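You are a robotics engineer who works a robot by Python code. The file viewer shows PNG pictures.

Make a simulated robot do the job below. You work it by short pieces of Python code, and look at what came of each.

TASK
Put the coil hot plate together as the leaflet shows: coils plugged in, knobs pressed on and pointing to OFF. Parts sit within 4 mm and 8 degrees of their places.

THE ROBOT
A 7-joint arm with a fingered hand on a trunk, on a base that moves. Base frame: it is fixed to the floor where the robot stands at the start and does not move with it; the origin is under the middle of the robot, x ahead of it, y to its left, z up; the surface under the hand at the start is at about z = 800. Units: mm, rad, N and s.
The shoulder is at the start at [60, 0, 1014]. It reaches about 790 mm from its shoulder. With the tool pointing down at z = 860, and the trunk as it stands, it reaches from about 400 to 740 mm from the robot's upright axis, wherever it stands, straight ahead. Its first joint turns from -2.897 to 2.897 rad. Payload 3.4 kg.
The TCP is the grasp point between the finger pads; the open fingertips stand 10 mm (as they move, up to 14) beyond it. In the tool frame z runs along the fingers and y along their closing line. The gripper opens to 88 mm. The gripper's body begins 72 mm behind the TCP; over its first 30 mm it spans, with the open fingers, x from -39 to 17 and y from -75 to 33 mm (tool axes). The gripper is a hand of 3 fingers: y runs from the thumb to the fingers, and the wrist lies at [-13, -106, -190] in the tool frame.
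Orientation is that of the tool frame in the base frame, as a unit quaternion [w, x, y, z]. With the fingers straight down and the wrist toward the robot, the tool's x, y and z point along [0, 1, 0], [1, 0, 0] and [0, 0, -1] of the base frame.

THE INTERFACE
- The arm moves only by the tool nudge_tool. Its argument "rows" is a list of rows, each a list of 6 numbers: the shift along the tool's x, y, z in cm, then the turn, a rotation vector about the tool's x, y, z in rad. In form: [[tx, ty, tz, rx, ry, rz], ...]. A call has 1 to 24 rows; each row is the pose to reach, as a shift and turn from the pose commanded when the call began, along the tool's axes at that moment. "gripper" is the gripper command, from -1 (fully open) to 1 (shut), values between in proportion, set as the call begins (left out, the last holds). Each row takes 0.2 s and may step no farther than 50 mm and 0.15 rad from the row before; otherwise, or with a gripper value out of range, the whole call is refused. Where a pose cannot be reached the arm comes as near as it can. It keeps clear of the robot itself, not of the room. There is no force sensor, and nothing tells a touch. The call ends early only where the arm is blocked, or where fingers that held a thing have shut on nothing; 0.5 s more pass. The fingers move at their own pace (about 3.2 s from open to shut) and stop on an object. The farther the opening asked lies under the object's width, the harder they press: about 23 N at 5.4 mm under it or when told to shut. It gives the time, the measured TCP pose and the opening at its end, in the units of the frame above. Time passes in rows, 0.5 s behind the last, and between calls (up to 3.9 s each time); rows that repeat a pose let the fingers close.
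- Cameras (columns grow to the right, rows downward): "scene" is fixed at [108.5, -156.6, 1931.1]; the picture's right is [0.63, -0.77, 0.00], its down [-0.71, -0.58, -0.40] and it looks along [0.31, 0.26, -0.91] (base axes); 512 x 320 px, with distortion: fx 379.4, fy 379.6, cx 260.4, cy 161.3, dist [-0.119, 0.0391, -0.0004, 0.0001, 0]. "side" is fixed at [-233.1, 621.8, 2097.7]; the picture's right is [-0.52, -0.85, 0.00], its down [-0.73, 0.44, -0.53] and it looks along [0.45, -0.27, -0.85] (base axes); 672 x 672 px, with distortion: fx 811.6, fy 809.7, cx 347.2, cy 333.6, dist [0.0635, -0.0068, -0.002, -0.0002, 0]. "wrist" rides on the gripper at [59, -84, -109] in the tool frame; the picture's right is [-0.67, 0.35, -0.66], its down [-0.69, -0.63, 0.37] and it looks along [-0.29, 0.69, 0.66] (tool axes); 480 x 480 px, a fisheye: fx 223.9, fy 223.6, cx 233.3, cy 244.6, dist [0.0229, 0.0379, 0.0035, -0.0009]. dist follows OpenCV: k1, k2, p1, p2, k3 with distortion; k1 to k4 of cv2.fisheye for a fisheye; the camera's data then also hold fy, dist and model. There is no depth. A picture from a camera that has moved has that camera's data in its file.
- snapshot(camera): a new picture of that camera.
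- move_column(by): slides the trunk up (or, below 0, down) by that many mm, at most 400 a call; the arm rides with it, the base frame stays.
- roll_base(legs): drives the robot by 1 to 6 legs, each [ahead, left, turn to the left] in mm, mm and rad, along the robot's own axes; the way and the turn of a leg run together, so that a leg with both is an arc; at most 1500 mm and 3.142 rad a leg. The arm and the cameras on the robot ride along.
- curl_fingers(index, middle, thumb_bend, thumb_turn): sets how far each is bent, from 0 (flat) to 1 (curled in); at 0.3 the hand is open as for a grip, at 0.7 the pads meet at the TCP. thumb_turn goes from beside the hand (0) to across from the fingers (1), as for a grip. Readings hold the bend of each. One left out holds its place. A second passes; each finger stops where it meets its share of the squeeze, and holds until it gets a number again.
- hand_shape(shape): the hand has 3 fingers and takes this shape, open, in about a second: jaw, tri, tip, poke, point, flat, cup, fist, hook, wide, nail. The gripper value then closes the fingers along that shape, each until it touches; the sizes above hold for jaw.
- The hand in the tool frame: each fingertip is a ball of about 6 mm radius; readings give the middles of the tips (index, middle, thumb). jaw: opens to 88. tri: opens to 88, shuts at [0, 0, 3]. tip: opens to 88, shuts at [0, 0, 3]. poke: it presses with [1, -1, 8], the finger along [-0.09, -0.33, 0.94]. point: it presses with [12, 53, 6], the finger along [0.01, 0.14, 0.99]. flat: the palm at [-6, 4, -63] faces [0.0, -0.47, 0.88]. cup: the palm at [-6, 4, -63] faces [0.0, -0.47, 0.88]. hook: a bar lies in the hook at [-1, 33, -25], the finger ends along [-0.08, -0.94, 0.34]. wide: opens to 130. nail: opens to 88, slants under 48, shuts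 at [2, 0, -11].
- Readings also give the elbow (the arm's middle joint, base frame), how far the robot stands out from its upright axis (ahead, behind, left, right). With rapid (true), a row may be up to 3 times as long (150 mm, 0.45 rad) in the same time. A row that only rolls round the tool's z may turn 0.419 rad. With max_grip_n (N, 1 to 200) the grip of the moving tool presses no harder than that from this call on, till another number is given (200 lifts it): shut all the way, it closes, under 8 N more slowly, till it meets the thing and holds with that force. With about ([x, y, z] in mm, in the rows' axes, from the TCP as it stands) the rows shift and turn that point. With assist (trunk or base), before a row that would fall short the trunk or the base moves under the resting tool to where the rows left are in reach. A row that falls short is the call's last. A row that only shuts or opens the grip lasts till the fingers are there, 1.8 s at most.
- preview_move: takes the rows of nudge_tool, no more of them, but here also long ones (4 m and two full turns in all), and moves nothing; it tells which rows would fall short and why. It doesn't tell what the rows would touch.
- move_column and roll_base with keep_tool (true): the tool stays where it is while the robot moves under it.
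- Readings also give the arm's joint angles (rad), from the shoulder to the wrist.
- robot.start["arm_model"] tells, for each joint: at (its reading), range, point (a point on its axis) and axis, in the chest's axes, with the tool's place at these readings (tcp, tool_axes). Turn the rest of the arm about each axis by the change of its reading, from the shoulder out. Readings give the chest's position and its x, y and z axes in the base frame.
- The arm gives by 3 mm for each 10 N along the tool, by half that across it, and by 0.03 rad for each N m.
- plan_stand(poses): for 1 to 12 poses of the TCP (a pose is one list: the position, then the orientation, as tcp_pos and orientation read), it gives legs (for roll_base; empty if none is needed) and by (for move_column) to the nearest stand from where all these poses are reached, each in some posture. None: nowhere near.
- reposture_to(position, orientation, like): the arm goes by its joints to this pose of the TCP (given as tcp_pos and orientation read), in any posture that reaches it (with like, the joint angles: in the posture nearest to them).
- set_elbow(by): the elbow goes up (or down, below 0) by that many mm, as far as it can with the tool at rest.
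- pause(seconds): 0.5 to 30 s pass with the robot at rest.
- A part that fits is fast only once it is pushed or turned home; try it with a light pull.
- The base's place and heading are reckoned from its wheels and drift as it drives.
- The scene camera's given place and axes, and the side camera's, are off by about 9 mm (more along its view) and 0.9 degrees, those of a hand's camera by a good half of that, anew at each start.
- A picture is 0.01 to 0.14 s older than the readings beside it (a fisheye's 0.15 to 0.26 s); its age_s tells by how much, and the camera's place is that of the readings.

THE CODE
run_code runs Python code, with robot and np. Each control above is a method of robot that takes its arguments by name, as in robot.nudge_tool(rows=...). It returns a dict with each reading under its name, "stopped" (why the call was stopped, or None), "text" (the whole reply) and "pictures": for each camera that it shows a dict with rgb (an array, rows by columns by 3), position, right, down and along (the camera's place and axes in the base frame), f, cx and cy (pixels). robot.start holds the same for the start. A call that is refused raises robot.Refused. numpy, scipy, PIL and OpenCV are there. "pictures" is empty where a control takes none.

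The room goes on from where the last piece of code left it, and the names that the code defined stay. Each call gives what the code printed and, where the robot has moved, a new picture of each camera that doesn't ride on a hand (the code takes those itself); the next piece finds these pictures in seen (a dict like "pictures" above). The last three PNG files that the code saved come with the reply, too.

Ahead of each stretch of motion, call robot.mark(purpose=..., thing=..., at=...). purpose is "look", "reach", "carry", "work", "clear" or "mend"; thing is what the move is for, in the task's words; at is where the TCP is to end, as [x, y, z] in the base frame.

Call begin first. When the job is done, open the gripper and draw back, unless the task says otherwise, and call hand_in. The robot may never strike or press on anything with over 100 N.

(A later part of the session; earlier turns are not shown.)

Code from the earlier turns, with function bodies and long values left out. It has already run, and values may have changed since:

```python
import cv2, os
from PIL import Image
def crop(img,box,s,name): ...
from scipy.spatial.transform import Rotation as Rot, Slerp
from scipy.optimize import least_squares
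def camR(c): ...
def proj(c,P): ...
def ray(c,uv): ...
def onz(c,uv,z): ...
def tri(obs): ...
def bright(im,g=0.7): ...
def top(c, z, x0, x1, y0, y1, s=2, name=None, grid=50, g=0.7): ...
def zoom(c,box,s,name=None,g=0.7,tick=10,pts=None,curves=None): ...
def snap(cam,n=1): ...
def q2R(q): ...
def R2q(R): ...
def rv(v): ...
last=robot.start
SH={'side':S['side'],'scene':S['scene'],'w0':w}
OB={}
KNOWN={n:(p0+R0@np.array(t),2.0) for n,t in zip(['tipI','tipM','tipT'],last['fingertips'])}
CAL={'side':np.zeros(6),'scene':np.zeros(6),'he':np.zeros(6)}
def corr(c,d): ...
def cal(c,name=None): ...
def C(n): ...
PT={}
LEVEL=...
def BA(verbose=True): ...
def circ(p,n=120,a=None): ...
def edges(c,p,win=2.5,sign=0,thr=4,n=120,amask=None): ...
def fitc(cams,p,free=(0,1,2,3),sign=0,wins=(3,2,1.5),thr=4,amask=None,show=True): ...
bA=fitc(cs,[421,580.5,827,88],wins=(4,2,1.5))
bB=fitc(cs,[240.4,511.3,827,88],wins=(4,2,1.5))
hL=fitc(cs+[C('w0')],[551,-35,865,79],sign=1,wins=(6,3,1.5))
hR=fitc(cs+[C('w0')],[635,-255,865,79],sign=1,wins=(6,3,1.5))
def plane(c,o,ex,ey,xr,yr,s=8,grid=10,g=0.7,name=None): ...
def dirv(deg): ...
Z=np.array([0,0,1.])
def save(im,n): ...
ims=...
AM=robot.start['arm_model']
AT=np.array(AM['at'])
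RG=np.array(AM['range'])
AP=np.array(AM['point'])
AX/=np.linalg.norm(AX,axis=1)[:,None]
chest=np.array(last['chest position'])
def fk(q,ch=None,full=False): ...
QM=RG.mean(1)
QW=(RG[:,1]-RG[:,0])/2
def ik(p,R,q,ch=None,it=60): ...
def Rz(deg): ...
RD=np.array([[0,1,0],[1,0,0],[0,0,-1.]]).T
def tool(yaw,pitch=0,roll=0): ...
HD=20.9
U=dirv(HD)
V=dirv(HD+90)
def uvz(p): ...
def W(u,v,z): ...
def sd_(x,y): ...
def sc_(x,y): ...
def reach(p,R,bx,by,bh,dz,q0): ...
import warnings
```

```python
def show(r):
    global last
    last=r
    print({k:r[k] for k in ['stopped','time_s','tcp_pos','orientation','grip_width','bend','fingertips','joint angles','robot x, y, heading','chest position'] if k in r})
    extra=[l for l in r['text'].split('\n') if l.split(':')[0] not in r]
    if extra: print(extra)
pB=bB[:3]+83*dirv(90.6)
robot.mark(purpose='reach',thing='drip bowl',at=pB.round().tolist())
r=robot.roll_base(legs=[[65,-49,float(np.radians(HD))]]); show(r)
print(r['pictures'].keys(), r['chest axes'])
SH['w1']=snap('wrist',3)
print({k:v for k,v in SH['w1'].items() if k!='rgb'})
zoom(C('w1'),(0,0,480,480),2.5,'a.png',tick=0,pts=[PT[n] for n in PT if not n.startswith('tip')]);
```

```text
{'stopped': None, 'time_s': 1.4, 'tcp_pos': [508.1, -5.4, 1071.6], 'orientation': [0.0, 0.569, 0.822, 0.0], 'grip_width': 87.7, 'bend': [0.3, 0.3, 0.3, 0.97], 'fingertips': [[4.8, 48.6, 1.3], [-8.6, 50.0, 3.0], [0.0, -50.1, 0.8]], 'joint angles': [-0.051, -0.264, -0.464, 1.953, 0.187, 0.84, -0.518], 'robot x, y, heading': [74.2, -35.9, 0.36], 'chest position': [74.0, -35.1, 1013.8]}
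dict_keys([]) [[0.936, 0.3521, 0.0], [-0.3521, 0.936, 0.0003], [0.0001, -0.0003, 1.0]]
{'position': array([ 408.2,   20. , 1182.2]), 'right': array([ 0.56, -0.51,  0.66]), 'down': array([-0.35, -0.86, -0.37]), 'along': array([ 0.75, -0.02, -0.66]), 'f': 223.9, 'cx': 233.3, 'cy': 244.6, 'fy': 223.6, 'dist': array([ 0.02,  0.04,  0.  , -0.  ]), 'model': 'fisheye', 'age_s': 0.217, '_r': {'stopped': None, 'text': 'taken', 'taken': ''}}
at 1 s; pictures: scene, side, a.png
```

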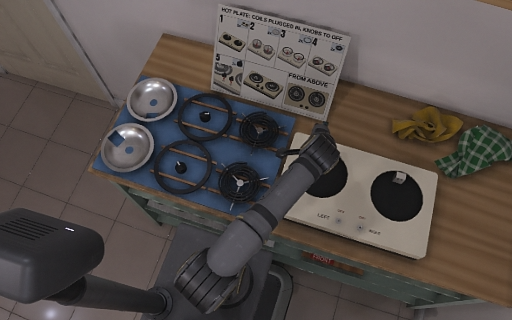

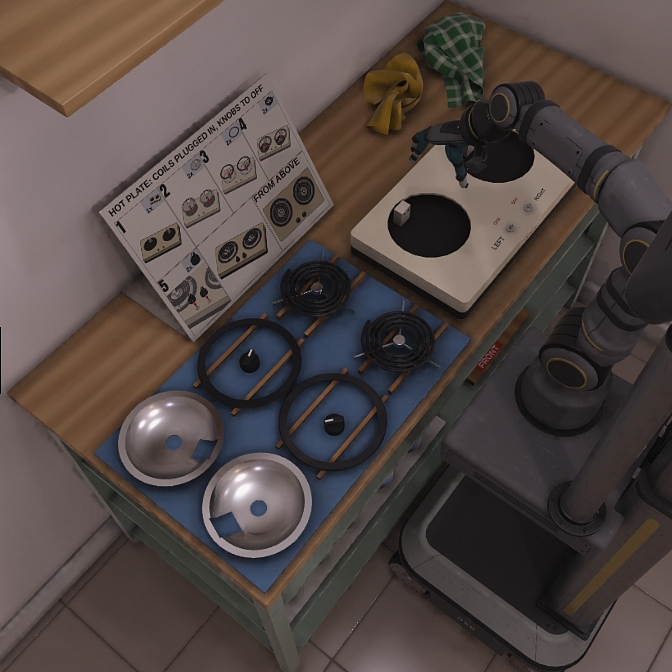

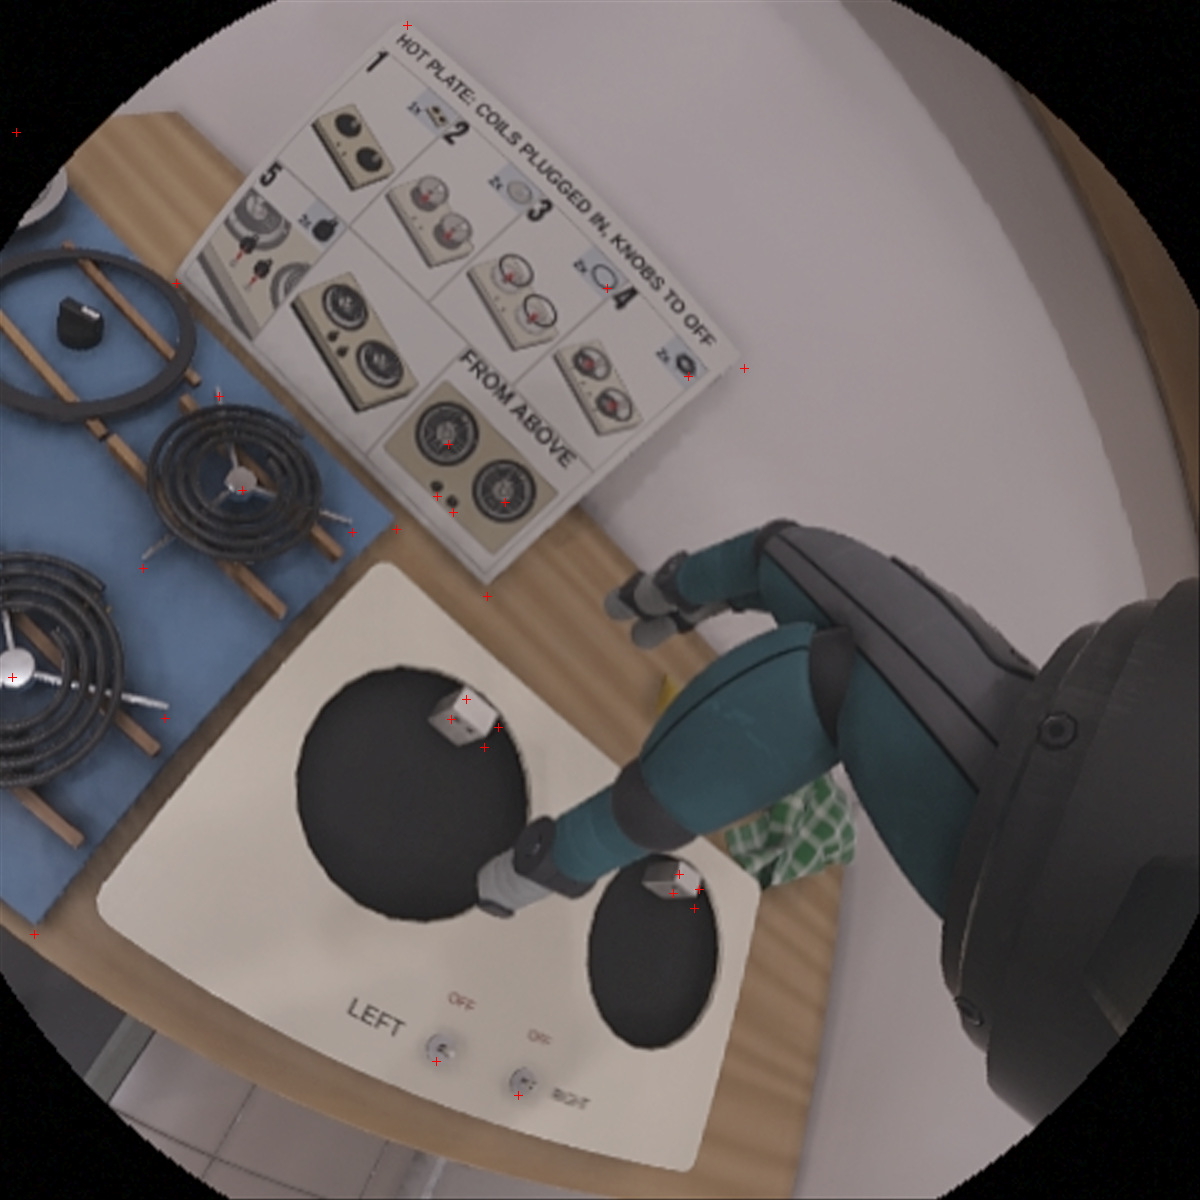

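```python
old=SH['w1']; SH['w1']=snap('wrist',3)
print(SH['w1']['position'],SH['w1']['age_s'],np.abs(old['rgb'].astype(float)-SH['w1']['rgb']).mean(), SH['w1']['along'].tolist(),old['along'].tolist())
print(seen['side']['position'],seen['scene']['position'])
zoom(C('w1'),(0,0,480,480),2.5,'a.png',tick=0,pts=[PT[n] for n in PT if not n.startswith('tip')]);
zoom(C('w1'),(0,90,160,340),5,'b.png',tick=0,g=0.55);
zoom(C('w1'),(70,30,310,240),5,'c.png',tick=0,g=0.8);
```

```text
[ 408.2   20.  1182.2] 0.217 4.036038773148148 [0.7522, -0.023, -0.6585] [0.7522, -0.023, -0.6585]
[-233.1  621.8 2097.7] [ 108.5 -156.6 1931.1]
at 1 s; pictures: a.png, b.png, c.png
```

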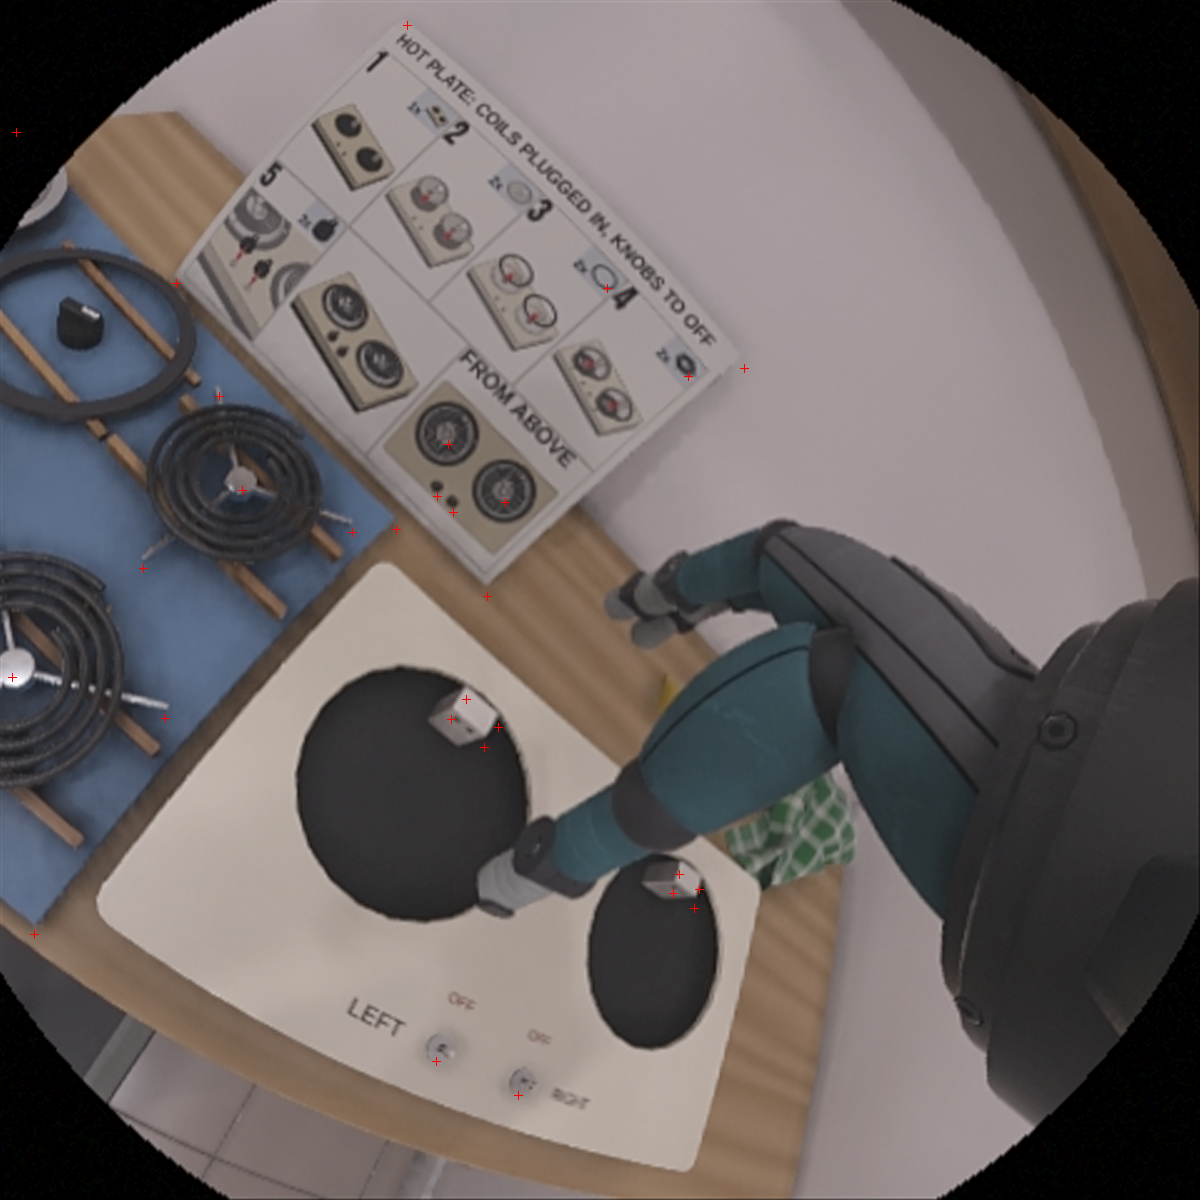

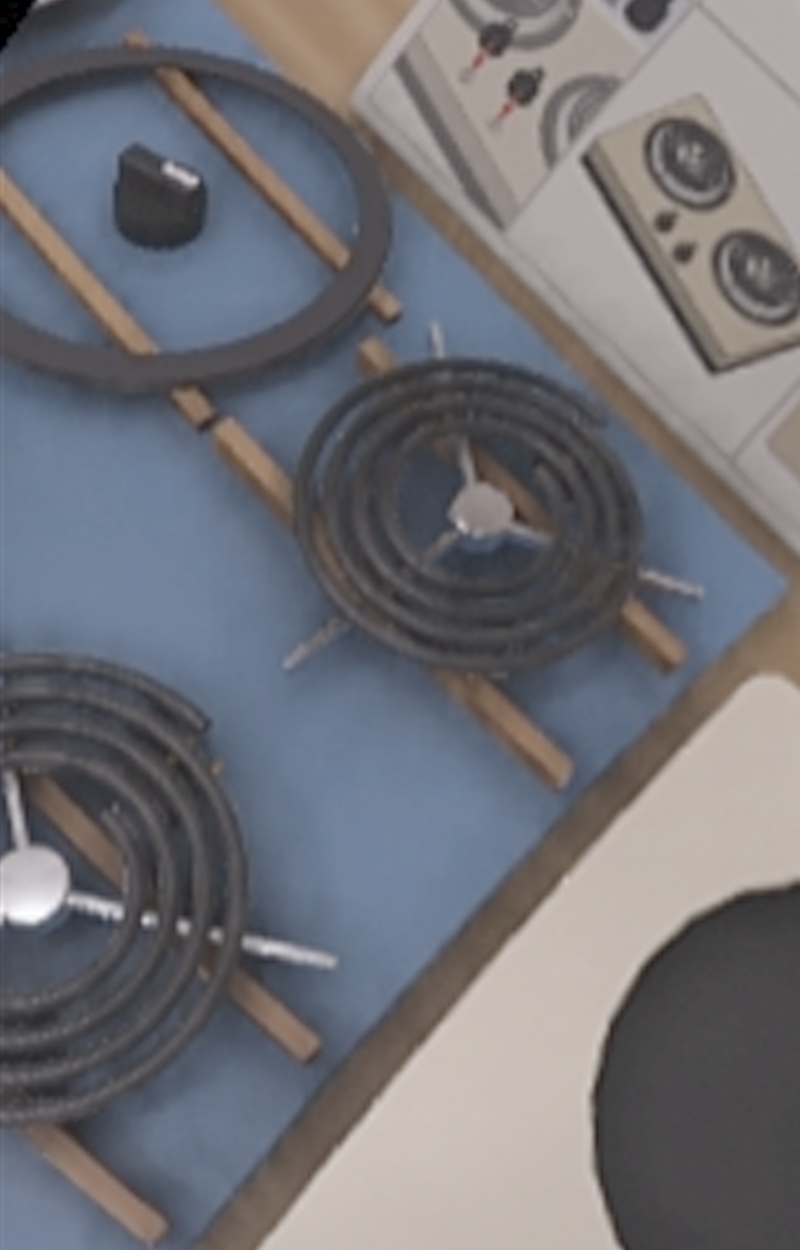

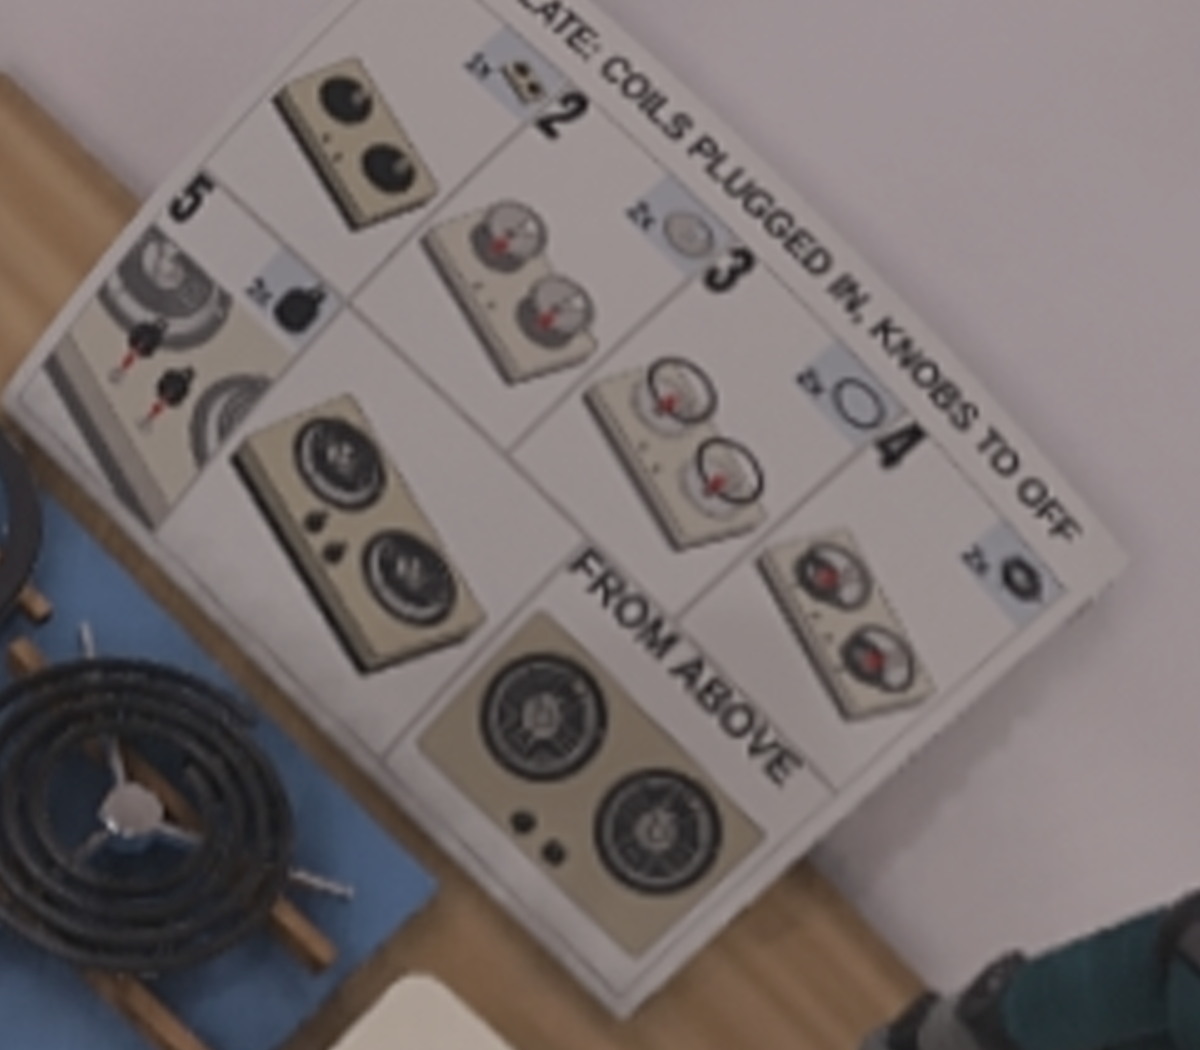

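```python
CAL['odo']=np.zeros(6)
def odo(c,d):
    c2=dict(c); Rm=rv([0,0,d[5]]); c2['position']=Rm@c['position']+[d[0],d[1],0]
    for k in ['right','down','along']: c2[k]=Rm@c[k]
    return c2
def calD(c,name,D):
    k='he' if c['model']=='fisheye' else ('side' if c['rgb'].shape[0]==672 else 'scene')
    c2=corr(c,D[k])
    if k=='he' and name in D: c2=corr(c2,D[name])
    if k!='he' or name=='w0': c2=odo(c2,D['odo'])
    return c2
def cal(c,name=None): return calD(c,name,CAL)
WSIG=np.array([.5,.5,.5,.002,.002,.002])
def BA(verbose=True,rep=True):
    cnt={}
    for s in OB:
        for n in OB[s]: cnt[n]=cnt.get(n,0)+1
    names=[n for n in cnt if cnt[n]>1 or n in KNOWN]; ix={n:i for i,n in enumerate(names)}
    ws=[s for s in OB if s[0]=='w']; keys=['side','scene','he','odo']+ws
    P0=[PT[n] if n in PT else KNOWN[n][0] if n in KNOWN else tri([(C(s),OB[s][n]) for s in OB if n in OB[s]])[0] for n in names]
    x0=np.concatenate([CAL.get(k,np.zeros(6)) for k in keys]+P0); nk=6*len(keys)
    pre={s:([n for n in OB[s] if n in ix]) for s in OB}; pre={s:(ns,[ix[n] for n in ns],np.array([OB[s][n] for n in ns]),np.array([[0.7 if n.startswith('tip') else 0.35] for n in ns])) for s,ns in pre.items() if ns}
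    def f(x,rep=False):
        D={k:x[6*i:6*i+6] for i,k in enumerate(keys)}; P=x[nk:].reshape(-1,3); r=[]
        for s,(ns,ii,o,sg) in pre.items():
            e=proj(calD(SH[s],s,D),P[ii])-o; r.append((e/sg).ravel())
            if rep: print(s,len(ns),'rms %.2f'%np.sqrt((e**2).mean()),{n:np.round(v,1).tolist() for n,v in zip(ns,e) if np.abs(v).max()>0.9})
        for k in ['side','scene']: r.append(D[k]/np.array([5,5,9,.009,.009,.009]))
        r.append(D['he']/np.array([3,3,5,.005,.005,.005])); r.append(D['odo']/np.array([10,10,1,1,1,.03]))
        for k in ws: r.append(D[k]/WSIG)
        for n in KNOWN:
            if n in ix:
                k=KNOWN[n][0]
                if n in('tipI','tipM','tipT'): k=rv([0,0,D['odo'][5]])@k+[D['odo'][0],D['odo'][1],0]
                r.append((P[ix[n]]-k)/KNOWN[n][1])
        for L in LEVEL:
            z=P[[ix[n] for n in L if n in ix],2]; r.append((z-z.mean())/0.3)
        return np.concatenate(r)
    sol=least_squares(f,x0,loss='soft_l1',f_scale=2,x_scale='jac',max_nfev=40)
    cov=np.linalg.inv(sol.jac.T@sol.jac); sd=np.sqrt(np.diag(cov))
    for i,k in enumerate(keys): CAL[k]=sol.x[6*i:6*i+6]
    for n in names: PT[n]=sol.x[nk+3*ix[n]:nk+3*ix[n]+3]
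    f(sol.x,rep)
    for i,k in enumerate(keys): print(k,CAL[k][:3],np.degrees(CAL[k][3:]),sd[6*i:6*i+3])
    for n in names:
        if verbose is True or (verbose and n in verbose): print(n,PT[n],sd[nk+3*ix[n]:nk+3*ix[n]+3])
def patch(c,P,ex,ey,h,st):
    a=np.arange(-h,h+1e-6,st); X,Y=np.meshgrid(a,a); uv=proj(c,P+X[...,None]*ex+Y[...,None]*ey).astype(np.float32)
    H,Wd=c['rgb'].shape[:2]
    if uv.min()<1 or uv[...,0].max()>Wd-2 or uv[...,1].max()>H-2: return None
    if c['model']=='fisheye' and np.hypot(uv[...,0]-c['cx'],uv[...,1]-c['cy']).max()>272: return None
    return cv2.remap(c['rgb'].astype(np.float32),uv[...,0],uv[...,1],cv2.INTER_CUBIC)
def match(n,ref,c,h=20,srch=12,st=0.5):
    cr=C(ref)
    if n[0] in 'li':
        ex=PT['lTR']-PT['lTL'];ey=PT['lTR']-PT['lBR'];ex=ex/np.linalg.norm(ex);ey=ey/np.linalg.norm(ey)
    else: ex,ey=np.eye(3)[:2]
    nn=np.cross(ex,ey); r_=ray(cr,OB[ref][n]); P=cr['position']+r_*((PT[n]-cr['position'])@nn)/(r_@nn)
    A=patch(cr,P,ex,ey,h,st);B=patch(c,P,ex,ey,h+srch,st)
    if A is None or B is None: return None,0
    A=cv2.GaussianBlur(A,(0,0),1.5);B=cv2.GaussianBlur(B,(0,0),1.5)
    M=cv2.matchTemplate(B,A,cv2.TM_CCOEFF_NORMED); j,i=np.unravel_index(M.argmax(),M.shape)
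    if min(i,j)==0 or max(i,j)==len(M)-1: return None,0
    di=0.5*(M[j,i-1]-M[j,i+1])/(M[j,i-1]-2*M[j,i]+M[j,i+1]);dj=0.5*(M[j-1,i]-M[j+1,i])/(M[j-1,i]-2*M[j,i]+M[j+1,i])
    return proj(c,P+ex*((i+di)*st-srch)+ey*((j+dj)*st-srch)),M[j,i]
REF={n:('w0',h) for n,h in dict(matBR=8,matFR=8,hubF=16,lkL=12,lkR=12,lcL=30,lcR=30,iring=20,icoil=20,shL=14,shR=14).items()}
REF.update({n:('side',h) for n,h in dict(matBL=9,matFL=9,holeA=20,holeB=20,hubN=16).items()})
def auto(s,thr=0.85,srch=12,skip=()):
    OB.setdefault(s,{}); out={}
    for n,(ref,h) in REF.items():
        if ref==s or n in skip: continue
        o,sc=match(n,ref,C(s),h,srch)
        if sc>thr: OB[s][n]=tuple(o); out[n]=round(float(sc),2)
    print(s,out)
auto('w1',srch=16)
BA(['holeB','shL'])
# more landmarks from w1 : leaflet pictures and lettering
lp=np.array([PT[n] for n in ['lTL','lTR','lBR','lcL','lcR','iring','icoil','lkL']]); ln=np.linalg.svd(lp-lp.mean(0))[2][2]
c=C('w1')
for n,(x,y) in dict(l1=(357,142),l2=(440,210),l3=(525,292),l4=(600,385),l5=(257,262),l6=(346,305),l7=(378,363),l8=(322,228),l9=(440,118)).items():
    o=(x/2.5,y/2.5); r_=ray(c,o); PT[n]=c['position']+r_*((lp.mean(0)-c['position'])@ln)/(r_@ln); OB['w1'][n]=o; REF[n]=('w1',25)
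for n,(x,y,h) in dict(tLEFT=(377,1018,20),tOFFL=(461,1001,13),tOFFR=(539,1037,13),tRIGHT=(571,1099,20)).items():
    o=(x/2.5,y/2.5); PT[n]=onz(c,o,865); OB['w1'][n]=o; REF[n]=('w1',h)
LEVEL.append(['tLEFT','tOFFL','tOFFR','tRIGHT'])
SH['side1']=snap('side',3);SH['scene1']=snap('scene',3)
for s in ['w0','side1','scene1']: auto(s,0.8,6)
BA(['holeB','shL','tLEFT'])
r=last; tp=[np.array(r['tcp_pos'])+q2R(r['orientation'])@np.array(t) for t in r['fingertips']]
zoom(C('side1'),(400,110,490,200),10,'a.png',pts=tp)
zoom(C('w1'),(0,0,480,480),2.5,'b.png',tick=0,pts=[PT[n] for n in PT if not n.startswith('tip')]+tp);
```

```text
w1 {'matBR': 0.96, 'hubF': 0.95, 'lkL': 0.98, 'lkR': 0.98, 'lcL': 0.98, 'lcR': 0.98, 'iring': 0.99, 'icoil': 0.99, 'shL': 0.87, 'shR': 0.9}
side 37 rms 0.18 {}
scene 33 rms 0.22 {}
w0 21 rms 0.23 {}
w1 10 rms 1.75 {'lkL': [-5.8, -5.2]}
side [-0.71  0.25  1.32] [-0.08  0.21 -0.07] [3.94 3.65 7.28]
scene [ 3.85 -0.72 -1.34] [ 0.72 -0.02 -0.17] [3.71 3.64 4.67]
he [-0.58 -2.23 -0.15] [ 0.02  0.39 -0.08] [1.63 1.96 4.05]
odo [ 3.97  0.36 -0.  ] [ 0.   -0.    0.66] [1.45 2.55 1.  ]
w0 [ 0.1  -0.13 -0.11] [-0.05 -0.04 -0.01] [0.48 0.5  0.49]
w1 [-0.12  0.07  0.11] [ 0.05  0.09 -0.  ] [0.49 0.5  0.49]
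holeB [238.68 514.97 804.25] [3.88 3.68 5.48]
shL [ 466.74 -155.68  866.97] [3.28 3.04 4.92]
w0 {'l2': 1.0, 'l3': 0.99, 'l4': 0.99, 'l6': 1.0, 'l7': 0.99, 'tLEFT': 0.98, 'tOFFL': 0.94, 'tOFFR': 0.95}
side1 {'matFR': 0.87, 'lkL': 0.96, 'lkR': 0.97, 'lcL': 0.97, 'lcR': 0.95, 'iring': 0.96, 'icoil': 0.97, 'shL': 0.89, 'shR': 0.86, 'matBL': 1.0, 'matFL': 1.0, 'holeA': 1.0, 'holeB': 1.0, 'hubN': 0.97, 'l1': 0.99, 'l2': 0.98, 'l3': 0.96, 'l4': 0.97, 'l5': 0.98, 'l6': 0.98, 'l7': 0.97, 'l8': 0.98, 'l9': 0.97, 'tLEFT': 0.97, 'tOFFL': 0.93, 'tOFFR': 0.94, 'tRIGHT': 0.9}
scene1 {'matBR': 0.97, 'hubF': 0.92, 'lkL': 0.96, 'lkR': 0.98, 'lcL': 0.97, 'lcR': 0.96, 'iring': 0.94, 'icoil': 0.98, 'shL': 0.95, 'shR': 0.85, 'matBL': 0.91, 'matFL': 0.89, 'holeB': 0.83, 'hubN': 0.89, 'l1': 0.98, 'l2': 0.98, 'l3': 0.94, 'l4': 0.98, 'l5': 0.98, 'l6': 0.98, 'l7': 0.98, 'l8': 0.98, 'l9': 0.96, 'tLEFT': 0.9, 'tOFFL': 0.92, 'tOFFR': 0.95, 'tRIGHT': 0.96}
side 37 rms 0.22 {}
scene 33 rms 0.21 {}
w0 29 rms 0.19 {}
w1 23 rms 1.20 {'lkL': [-5.9, -5.5]}
side1 27 rms 0.11 {}
scene1 27 rms 0.19 {}
side [-1.51 -1.17  1.18] [-0.03  0.2  -0.15] [3.83 3.45 7.21]
scene [ 5.98 -0.5  -1.91] [ 0.68  0.15 -0.24] [3.62 3.23 4.64]
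he [-0.13 -2.07 -1.42] [-0.07  0.48 -0.12] [1.46 1.91 4.09]
odo [ 3.68 -1.3   0.  ] [ 0.   -0.    0.74] [1.28 2.13 1.  ]
w0 [ 0.13 -0.13 -0.14] [-0.07 -0.02 -0.02] [0.48 0.5  0.49]
w1 [-0.14  0.07  0.13] [0.06 0.08 0.01] [0.49 0.5  0.49]
holeB [237.22 514.42 807.43] [3.74 3.46 5.3 ]
shL [ 466.04 -155.59  867.7 ] [3.28 2.86 4.81]
tLEFT [ 449.9  -115.56  867.64] [3.19 2.66 4.79]
at 1 s; pictures: a.png, b.png
```

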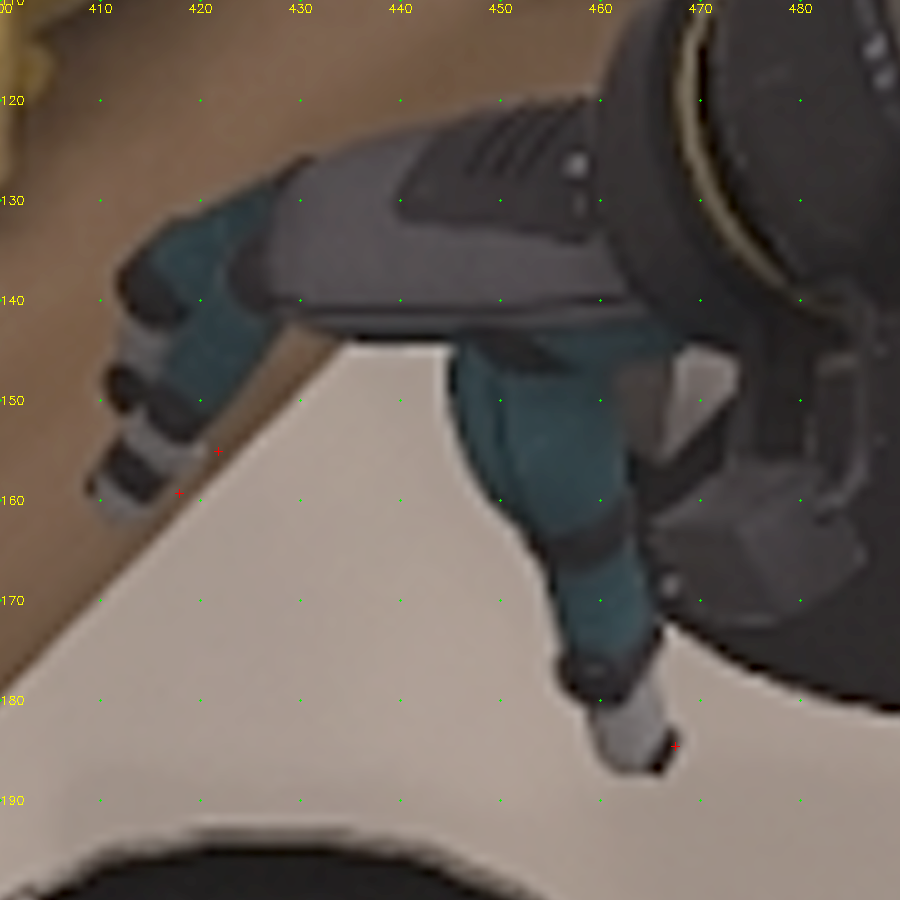

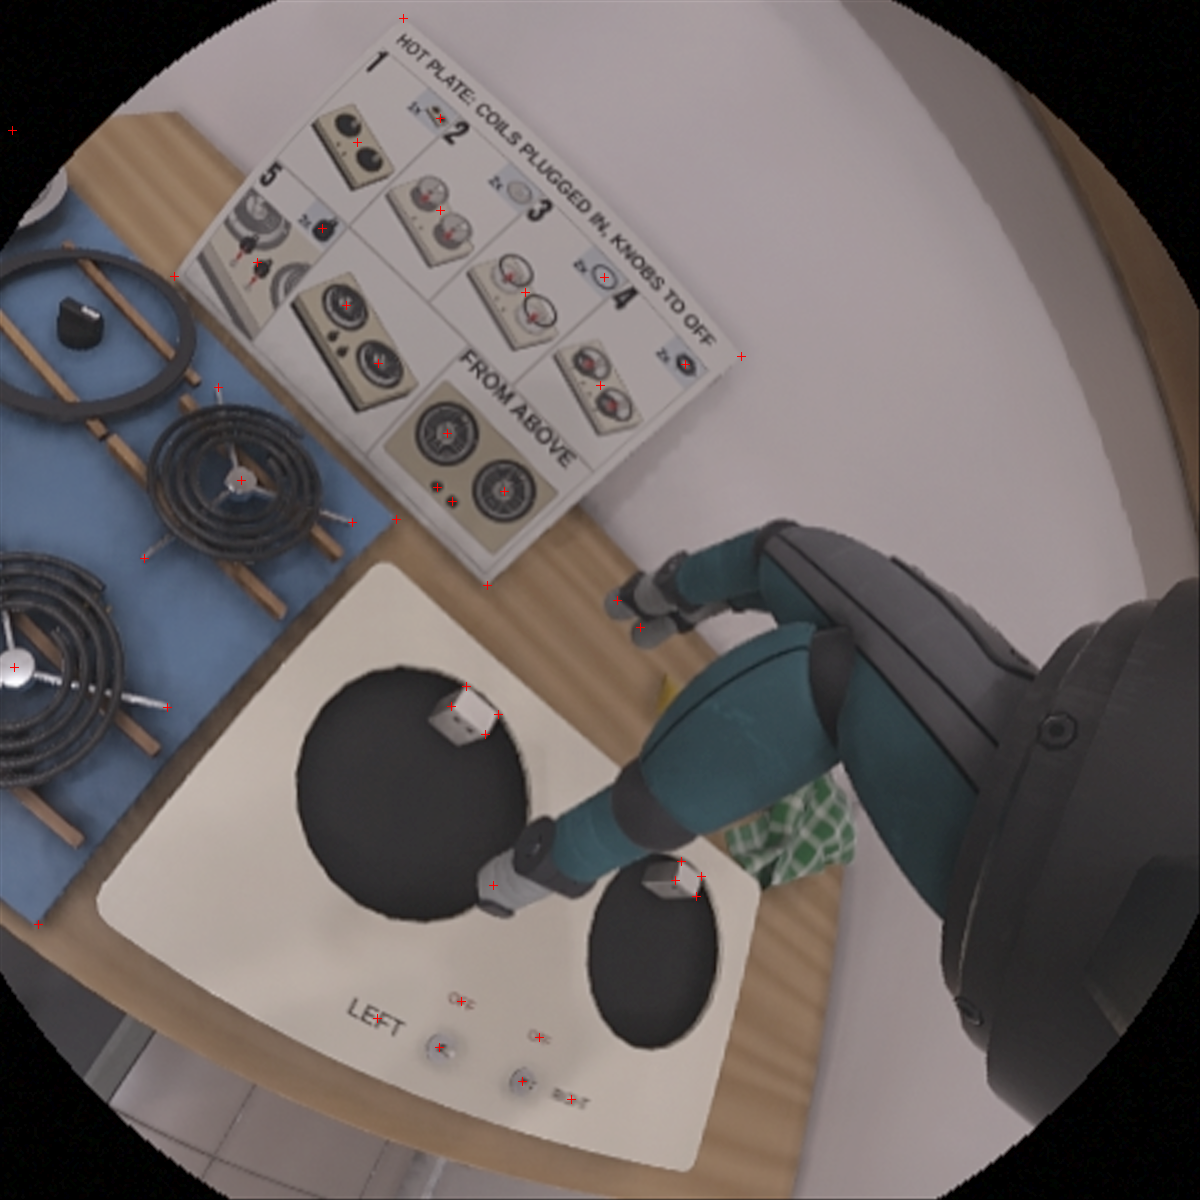

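```python
import inspect
del OB['w1']['lkL']
OB['side1']['tipI1']=(412.5,158.7);OB['side1']['tipT1']=(463.2,184.5)
KNOWN['tipI1']=(tp[0],1.5);KNOWN['tipT1']=(tp[2],1.5)
LOOSE={'w1':20}
def BA(verbose=True,rep=True):
    cnt={}
    for s in OB:
        for n in OB[s]: cnt[n]=cnt.get(n,0)+1
    names=[n for n in cnt if cnt[n]>1 or n in KNOWN]; ix={n:i for i,n in enumerate(names)}
    ws=[s for s in OB if s[0]=='w']; keys=['side','scene','he','odo']+ws
    P0=[PT[n] if n in PT else KNOWN[n][0] if n in KNOWN else tri([(C(s),OB[s][n]) for s in OB if n in OB[s]])[0] for n in names]
    x0=np.concatenate([CAL.get(k,np.zeros(6)) for k in keys]+P0); nk=6*len(keys)
    pre={s:([n for n in OB[s] if n in ix]) for s in OB}; pre={s:(ns,[ix[n] for n in ns],np.array([OB[s][n] for n in ns]),np.array([[0.7 if n.startswith('tip') else 0.35] for n in ns])) for s,ns in pre.items() if ns}
    def f(x,rep=False):
        D={k:x[6*i:6*i+6] for i,k in enumerate(keys)}; P=x[nk:].reshape(-1,3); r=[]
        for s,(ns,ii,o,sg) in pre.items():
            e=proj(calD(SH[s],s,D),P[ii])-o; r.append((e/sg).ravel())
            if rep: print(s,len(ns),'rms %.2f'%np.sqrt((e**2).mean()),{n:np.round(v,1).tolist() for n,v in zip(ns,e) if np.abs(v).max()>0.9})
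        for k in ['side','scene']: r.append(D[k]/np.array([5,5,9,.009,.009,.009]))
        r.append(D['he']/np.array([3,3,5,.005,.005,.005])); r.append(D['odo']/np.array([10,10,1,1,1,.03]))
        for k in ws: r.append(D[k]/WSIG/LOOSE.get(k,1))
        for n in KNOWN:
            if n in ix:
                k=KNOWN[n][0]
                if n in('tipI','tipM','tipT'): k=rv([0,0,D['odo'][5]])@k+[D['odo'][0],D['odo'][1],0]
                r.append((P[ix[n]]-k)/KNOWN[n][1])
        for L in LEVEL:
            z=P[[ix[n] for n in L if n in ix],2]; r.append((z-z.mean())/0.3)
        return np.concatenate(r)
    sol=least_squares(f,x0,loss='soft_l1',f_scale=2,x_scale='jac',max_nfev=40)
    cov=np.linalg.inv(sol.jac.T@sol.jac); sd=np.sqrt(np.diag(cov))
    for i,k in enumerate(keys): CAL[k]=sol.x[6*i:6*i+6]
    for n in names: PT[n]=sol.x[nk+3*ix[n]:nk+3*ix[n]+3]
    f(sol.x,rep)
    for i,k in enumerate(keys): print(k,CAL[k][:3],np.degrees(CAL[k][3:]),sd[6*i:6*i+3])
    for n in names:
        if verbose is True or (verbose and n in verbose): print(n,PT[n],sd[nk+3*ix[n]:nk+3*ix[n]+3])
for n in ['holeB','matBL','matFL']: OB['scene1'].pop(n)
BA(['holeB','shL','matFR'])
# ---- motion helpers
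cmd_p=np.array(last['tcp_pos'],float); cmd_R=q2R(last['orientation'])
def rows_of(poses):
    return [[*(cmd_R.T@(p-cmd_p)/10).tolist(),*Rot.from_matrix(cmd_R.T@R).as_rotvec().tolist()] for p,R in poses]
def path(wps,v=40,w=0.13,ramp=2,blend=25,nmin=1):
    P=[cmd_p]+[np.array(a,float) for a,b in wps]; Rs=[cmd_R]+[b for a,b in wps]
    dp=[];dq=[];ds=0.02
    for i in range(len(wps)):
        L=max(np.linalg.norm(P[i+1]-P[i])/v,Rot.from_matrix(Rs[i].T@Rs[i+1]).magnitude()/w,2*ds); t=np.linspace(0,1,int(L/ds),endpoint=False)
        dp+=list(P[i]+t[:,None]*(P[i+1]-P[i])); dq+=list(Slerp([0,1],Rot.from_matrix([Rs[i],Rs[i+1]]))(t).as_quat())
    dp.append(P[-1]);dq.append(Rot.from_matrix(Rs[-1]).as_quat())
    for i in range(1,len(dq)):
        if dq[i]@dq[i-1]<0: dq[i]=-dq[i]
    X=np.hstack([dp,dq]); k=min(int(blend/v/ds),len(X)//2-1)
    if k>0 and len(wps)>1:
        Xp=np.vstack([2*X[0]-X[k:0:-1],X,2*X[-1]-X[-2:-k-2:-1]]); X=np.stack([np.convolve(Xp[:,j],np.ones(2*k+1)/(2*k+1),'valid') for j in range(7)],-1)
    L=(len(X)-1)*ds; n=max(nmin,1)
    while True:
        st=np.minimum(1,np.minimum((np.arange(n)+1)/(ramp+1),((n-np.arange(n))/(ramp+1))**1.6))
        if st.sum()>=L: break
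        n+=1
    s=np.cumsum(st)/st.sum()*(len(X)-1); Y=np.stack([np.interp(s,np.arange(len(X)),X[:,j]) for j in range(7)],-1)
    return [(y[:3],Rot.from_quat(y[3:]).as_matrix()) for y in Y]
def gv(wd): return float(np.clip(1-2*wd/88,-1,1))
def preview(poses):
    r=robot.preview_move(rows=rows_of(poses)); print(len(poses),r['text'])
LOG=[]
def go(poses,**kw):
    global cmd_p,cmd_R
    assert len(poses)<=24,len(poses)
    r=robot.nudge_tool(rows=rows_of(poses),**kw); show(r)
    cmd_p,cmd_R=np.array(poses[-1][0],float),poses[-1][1]
    e=np.array(r['tcp_pos'])-cmd_p; er=np.degrees(Rot.from_matrix(q2R(r['orientation'])@cmd_R.T).as_rotvec())
    print('rows',len(poses),'meas-cmd',e,er); LOG.append((cmd_p,cmd_R,{k:v for k,v in r.items() if k!='pictures'}))
    if r['stopped']: raise RuntimeError(r['text'])
    return r
def refit(cams):
    global bA,bB
    bA=fitc(cams,[*PT['holeA'][:2],827,88.8],wins=(4,2,1.5)); bB=fitc(cams,[*PT['holeB'][:2],827,88.8],wins=(4,2,1.5))
refit([C('side'),C('scene')])
dy=np.degrees(CAL['odo'][5])
pB=bB[:3]+83*dirv(90.6+dy)
preview([(np.array([350,370,965.]),tool(68,-8)),(pB+45*Z,tool(90.6+dy,-12)),(pB,tool(90.6+dy,-12))])
```

```text
side 37 rms 0.21 {}
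scene 33 rms 0.21 {}
w0 29 rms 0.17 {}
w1 22 rms 0.09 {}
side1 29 rms 0.12 {}
scene1 24 rms 0.12 {}
side [-1.4  -0.45  2.55] [-0.05  0.17 -0.09] [3.87 3.49 7.16]
scene [ 4.78 -0.88 -0.42] [ 0.74  0.04 -0.19] [3.61 3.37 4.6 ]
he [-0.46 -2.05 -0.97] [-0.07  0.29 -0.04] [1.47 1.93 4.04]
odo [-0.88 -0.97 -0.  ] [-0. -0.  0.] [2.24 7.07 1.  ]
w0 [-0.01 -0.07 -0.  ] [-0.01  0.04 -0.  ] [0.49 0.5  0.5 ]
w1 [-0.24  6.29 -2.4 ] [ 0.62 -0.08 -0.47] [2.12 2.7  1.95]
matFR [325.29  17.09 800.72] [2.77 3.58 5.14]
holeB [239.59 510.4  805.21] [7.87 4.89 5.44]
shL [ 459.81 -162.08  867.25] [3.7  3.47 4.82]
[420.54 579.45 828.24  88.61] [] n [120, 120] med 0.10
[239.86 510.58 828.89  88.64] [] n [120, 120] med 0.10
3 every row is in reach
fingertips at the last pose, as now bent (base frame): [[233.0, 642.0, 837.0], [247.0, 643.0, 836.0], [239.0, 545.0, 818.0]]
at 1 s; pictures: scene, side
```

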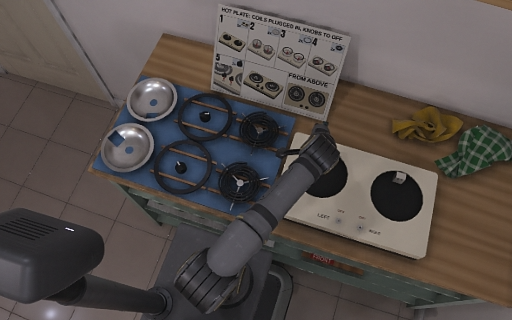

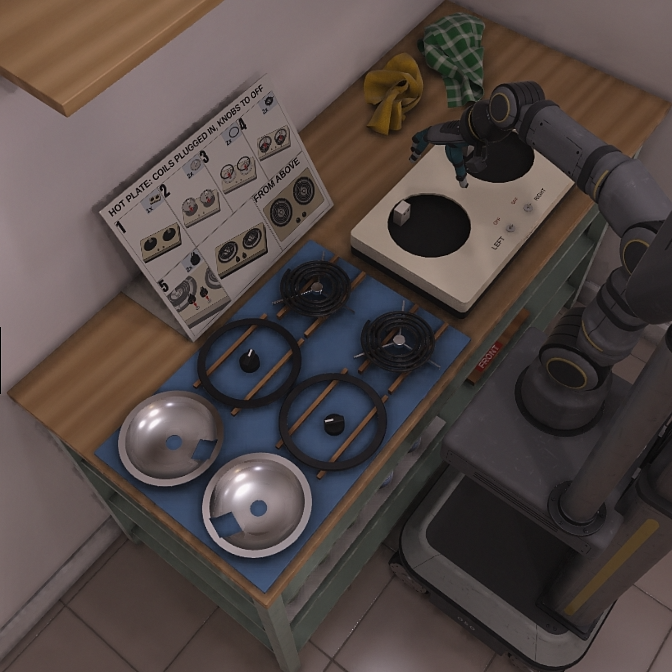

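```python
robot.mark(purpose='reach',thing='drip bowl',at=pB.round().tolist())
r=go(path([([395,250,985],tool(50,-5))]),gripper=gv(28))
SH['w2']=snap('wrist',3);SH['side2']=snap('side',2)
auto('w2',0.85,8)
BA(['holeB','shL','matFR'])
def tips(r=None):
    r=r or last
    return [np.array(r['tcp_pos'])+q2R(r['orientation'])@np.array(t) for t in r['fingertips']]
def allp(): return [PT[n] for n in PT if not n.startswith('tip')]
zoom(C('w2'),(0,0,480,480),2.5,'a.png',tick=0,pts=allp()+tips());
```

```text
{'stopped': None, 'time_s': 4.6, 'tcp_pos': [396.5, 249.7, 984.5], 'orientation': [0.016, 0.342, 0.939, 0.039], 'grip_width': 27.5, 'bend': [0.57, 0.57, 0.57, 1.0], 'fingertips': [[4.9, 19.9, 4.2], [-9.3, 20.3, 2.6], [0.2, -21.4, 2.1]], 'joint angles': [-0.368, -0.267, -0.035, 2.306, 0.29, 0.394, -0.41], 'robot x, y, heading': [74.1, -35.8, 0.36], 'chest position': [72.5, -34.8, 1013.5]}
rows 10 meas-cmd [ 1.5 -0.3 -0.5] [-0.26 -0.04 -0.03]
w2 {'matBR': 0.91, 'lkL': 0.98, 'lkR': 0.99, 'lcR': 0.99, 'hubN': 0.94, 'l1': 0.88, 'l9': 0.92}
side 37 rms 0.22 {}
scene 33 rms 0.21 {}
w0 29 rms 0.17 {}
w1 22 rms 0.10 {}
side1 29 rms 0.13 {}
scene1 24 rms 0.11 {}
w2 7 rms 0.13 {}
side [-1.54 -1.01  6.16] [-0.05  0.15 -0.17] [3.77 3.24 6.4 ]
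scene [ 2.03 -0.79  2.03] [ 0.7   0.05 -0.27] [3.04 3.33 3.9 ]
he [-1.66 -3.16 -5.03] [-0.04  0.27 -0.14] [1.27 1.9  3.06]
odo [1.39 1.   0.  ] [ 0.    0.   -0.27] [1.81 2.53 1.  ]
w0 [ 0.09 -0.11  0.02] [-0.02  0.03  0.02] [0.49 0.49 0.49]
w1 [ 1.38  5.21 -0.35] [ 0.74 -0.2  -0.63] [1.59 1.92 1.25]
w2 [-0.13  0.02 -0.07] [ 0.01  0.01 -0.04] [0.5  0.49 0.49]
matFR [325.61  19.89 805.83] [2.26 1.89 4.37]
holeB [243.38 510.72 810.47] [3.1  2.62 4.56]
shL [ 458.17 -159.01  871.69] [2.72 2.7  4.25]
at 5 s; pictures: scene, side, a.png
```

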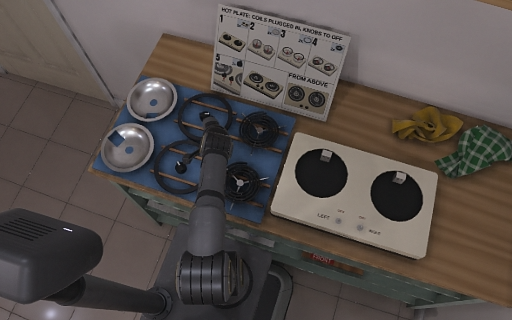

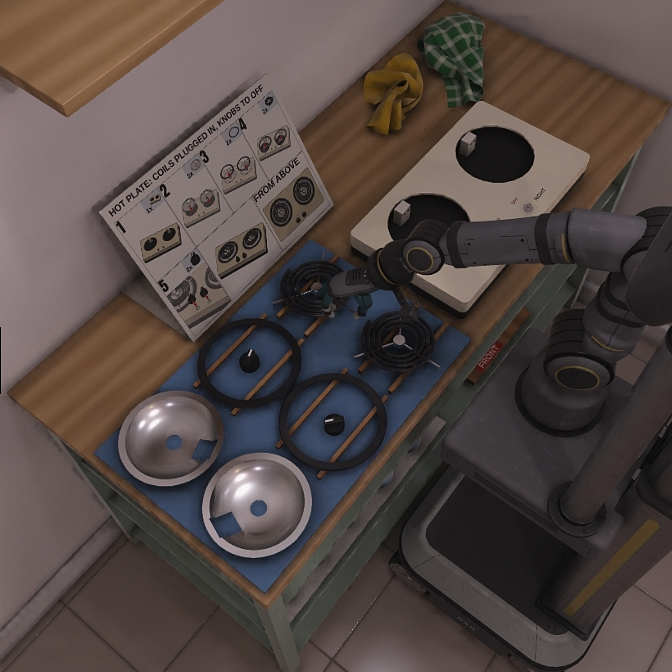

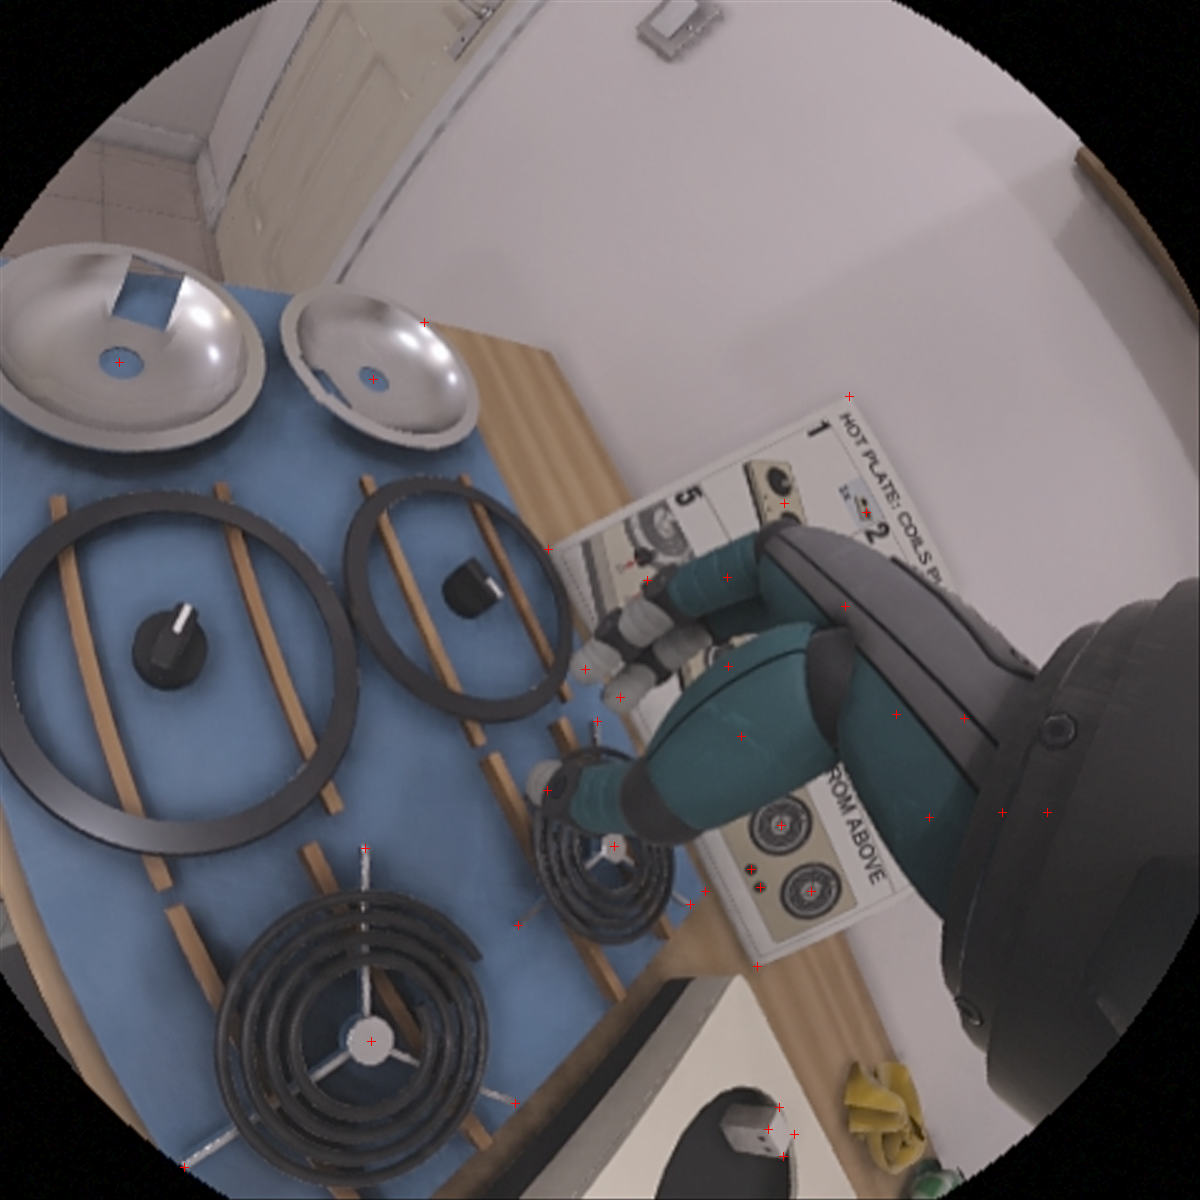

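```python
zoom(C('w2'),(0,85,210,200),7,'a.png',tick=10,g=0.8)
zoom(C('w2'),(195,215,305,345),9,'b.png',tick=10,pts=tips(),g=0.7)
zoom(C('side2'),(310,250,420,335),10,'c.png',tick=10,pts=tips(),g=0.6);
```

```text
at 5 s; pictures: a.png, b.png, c.png
```

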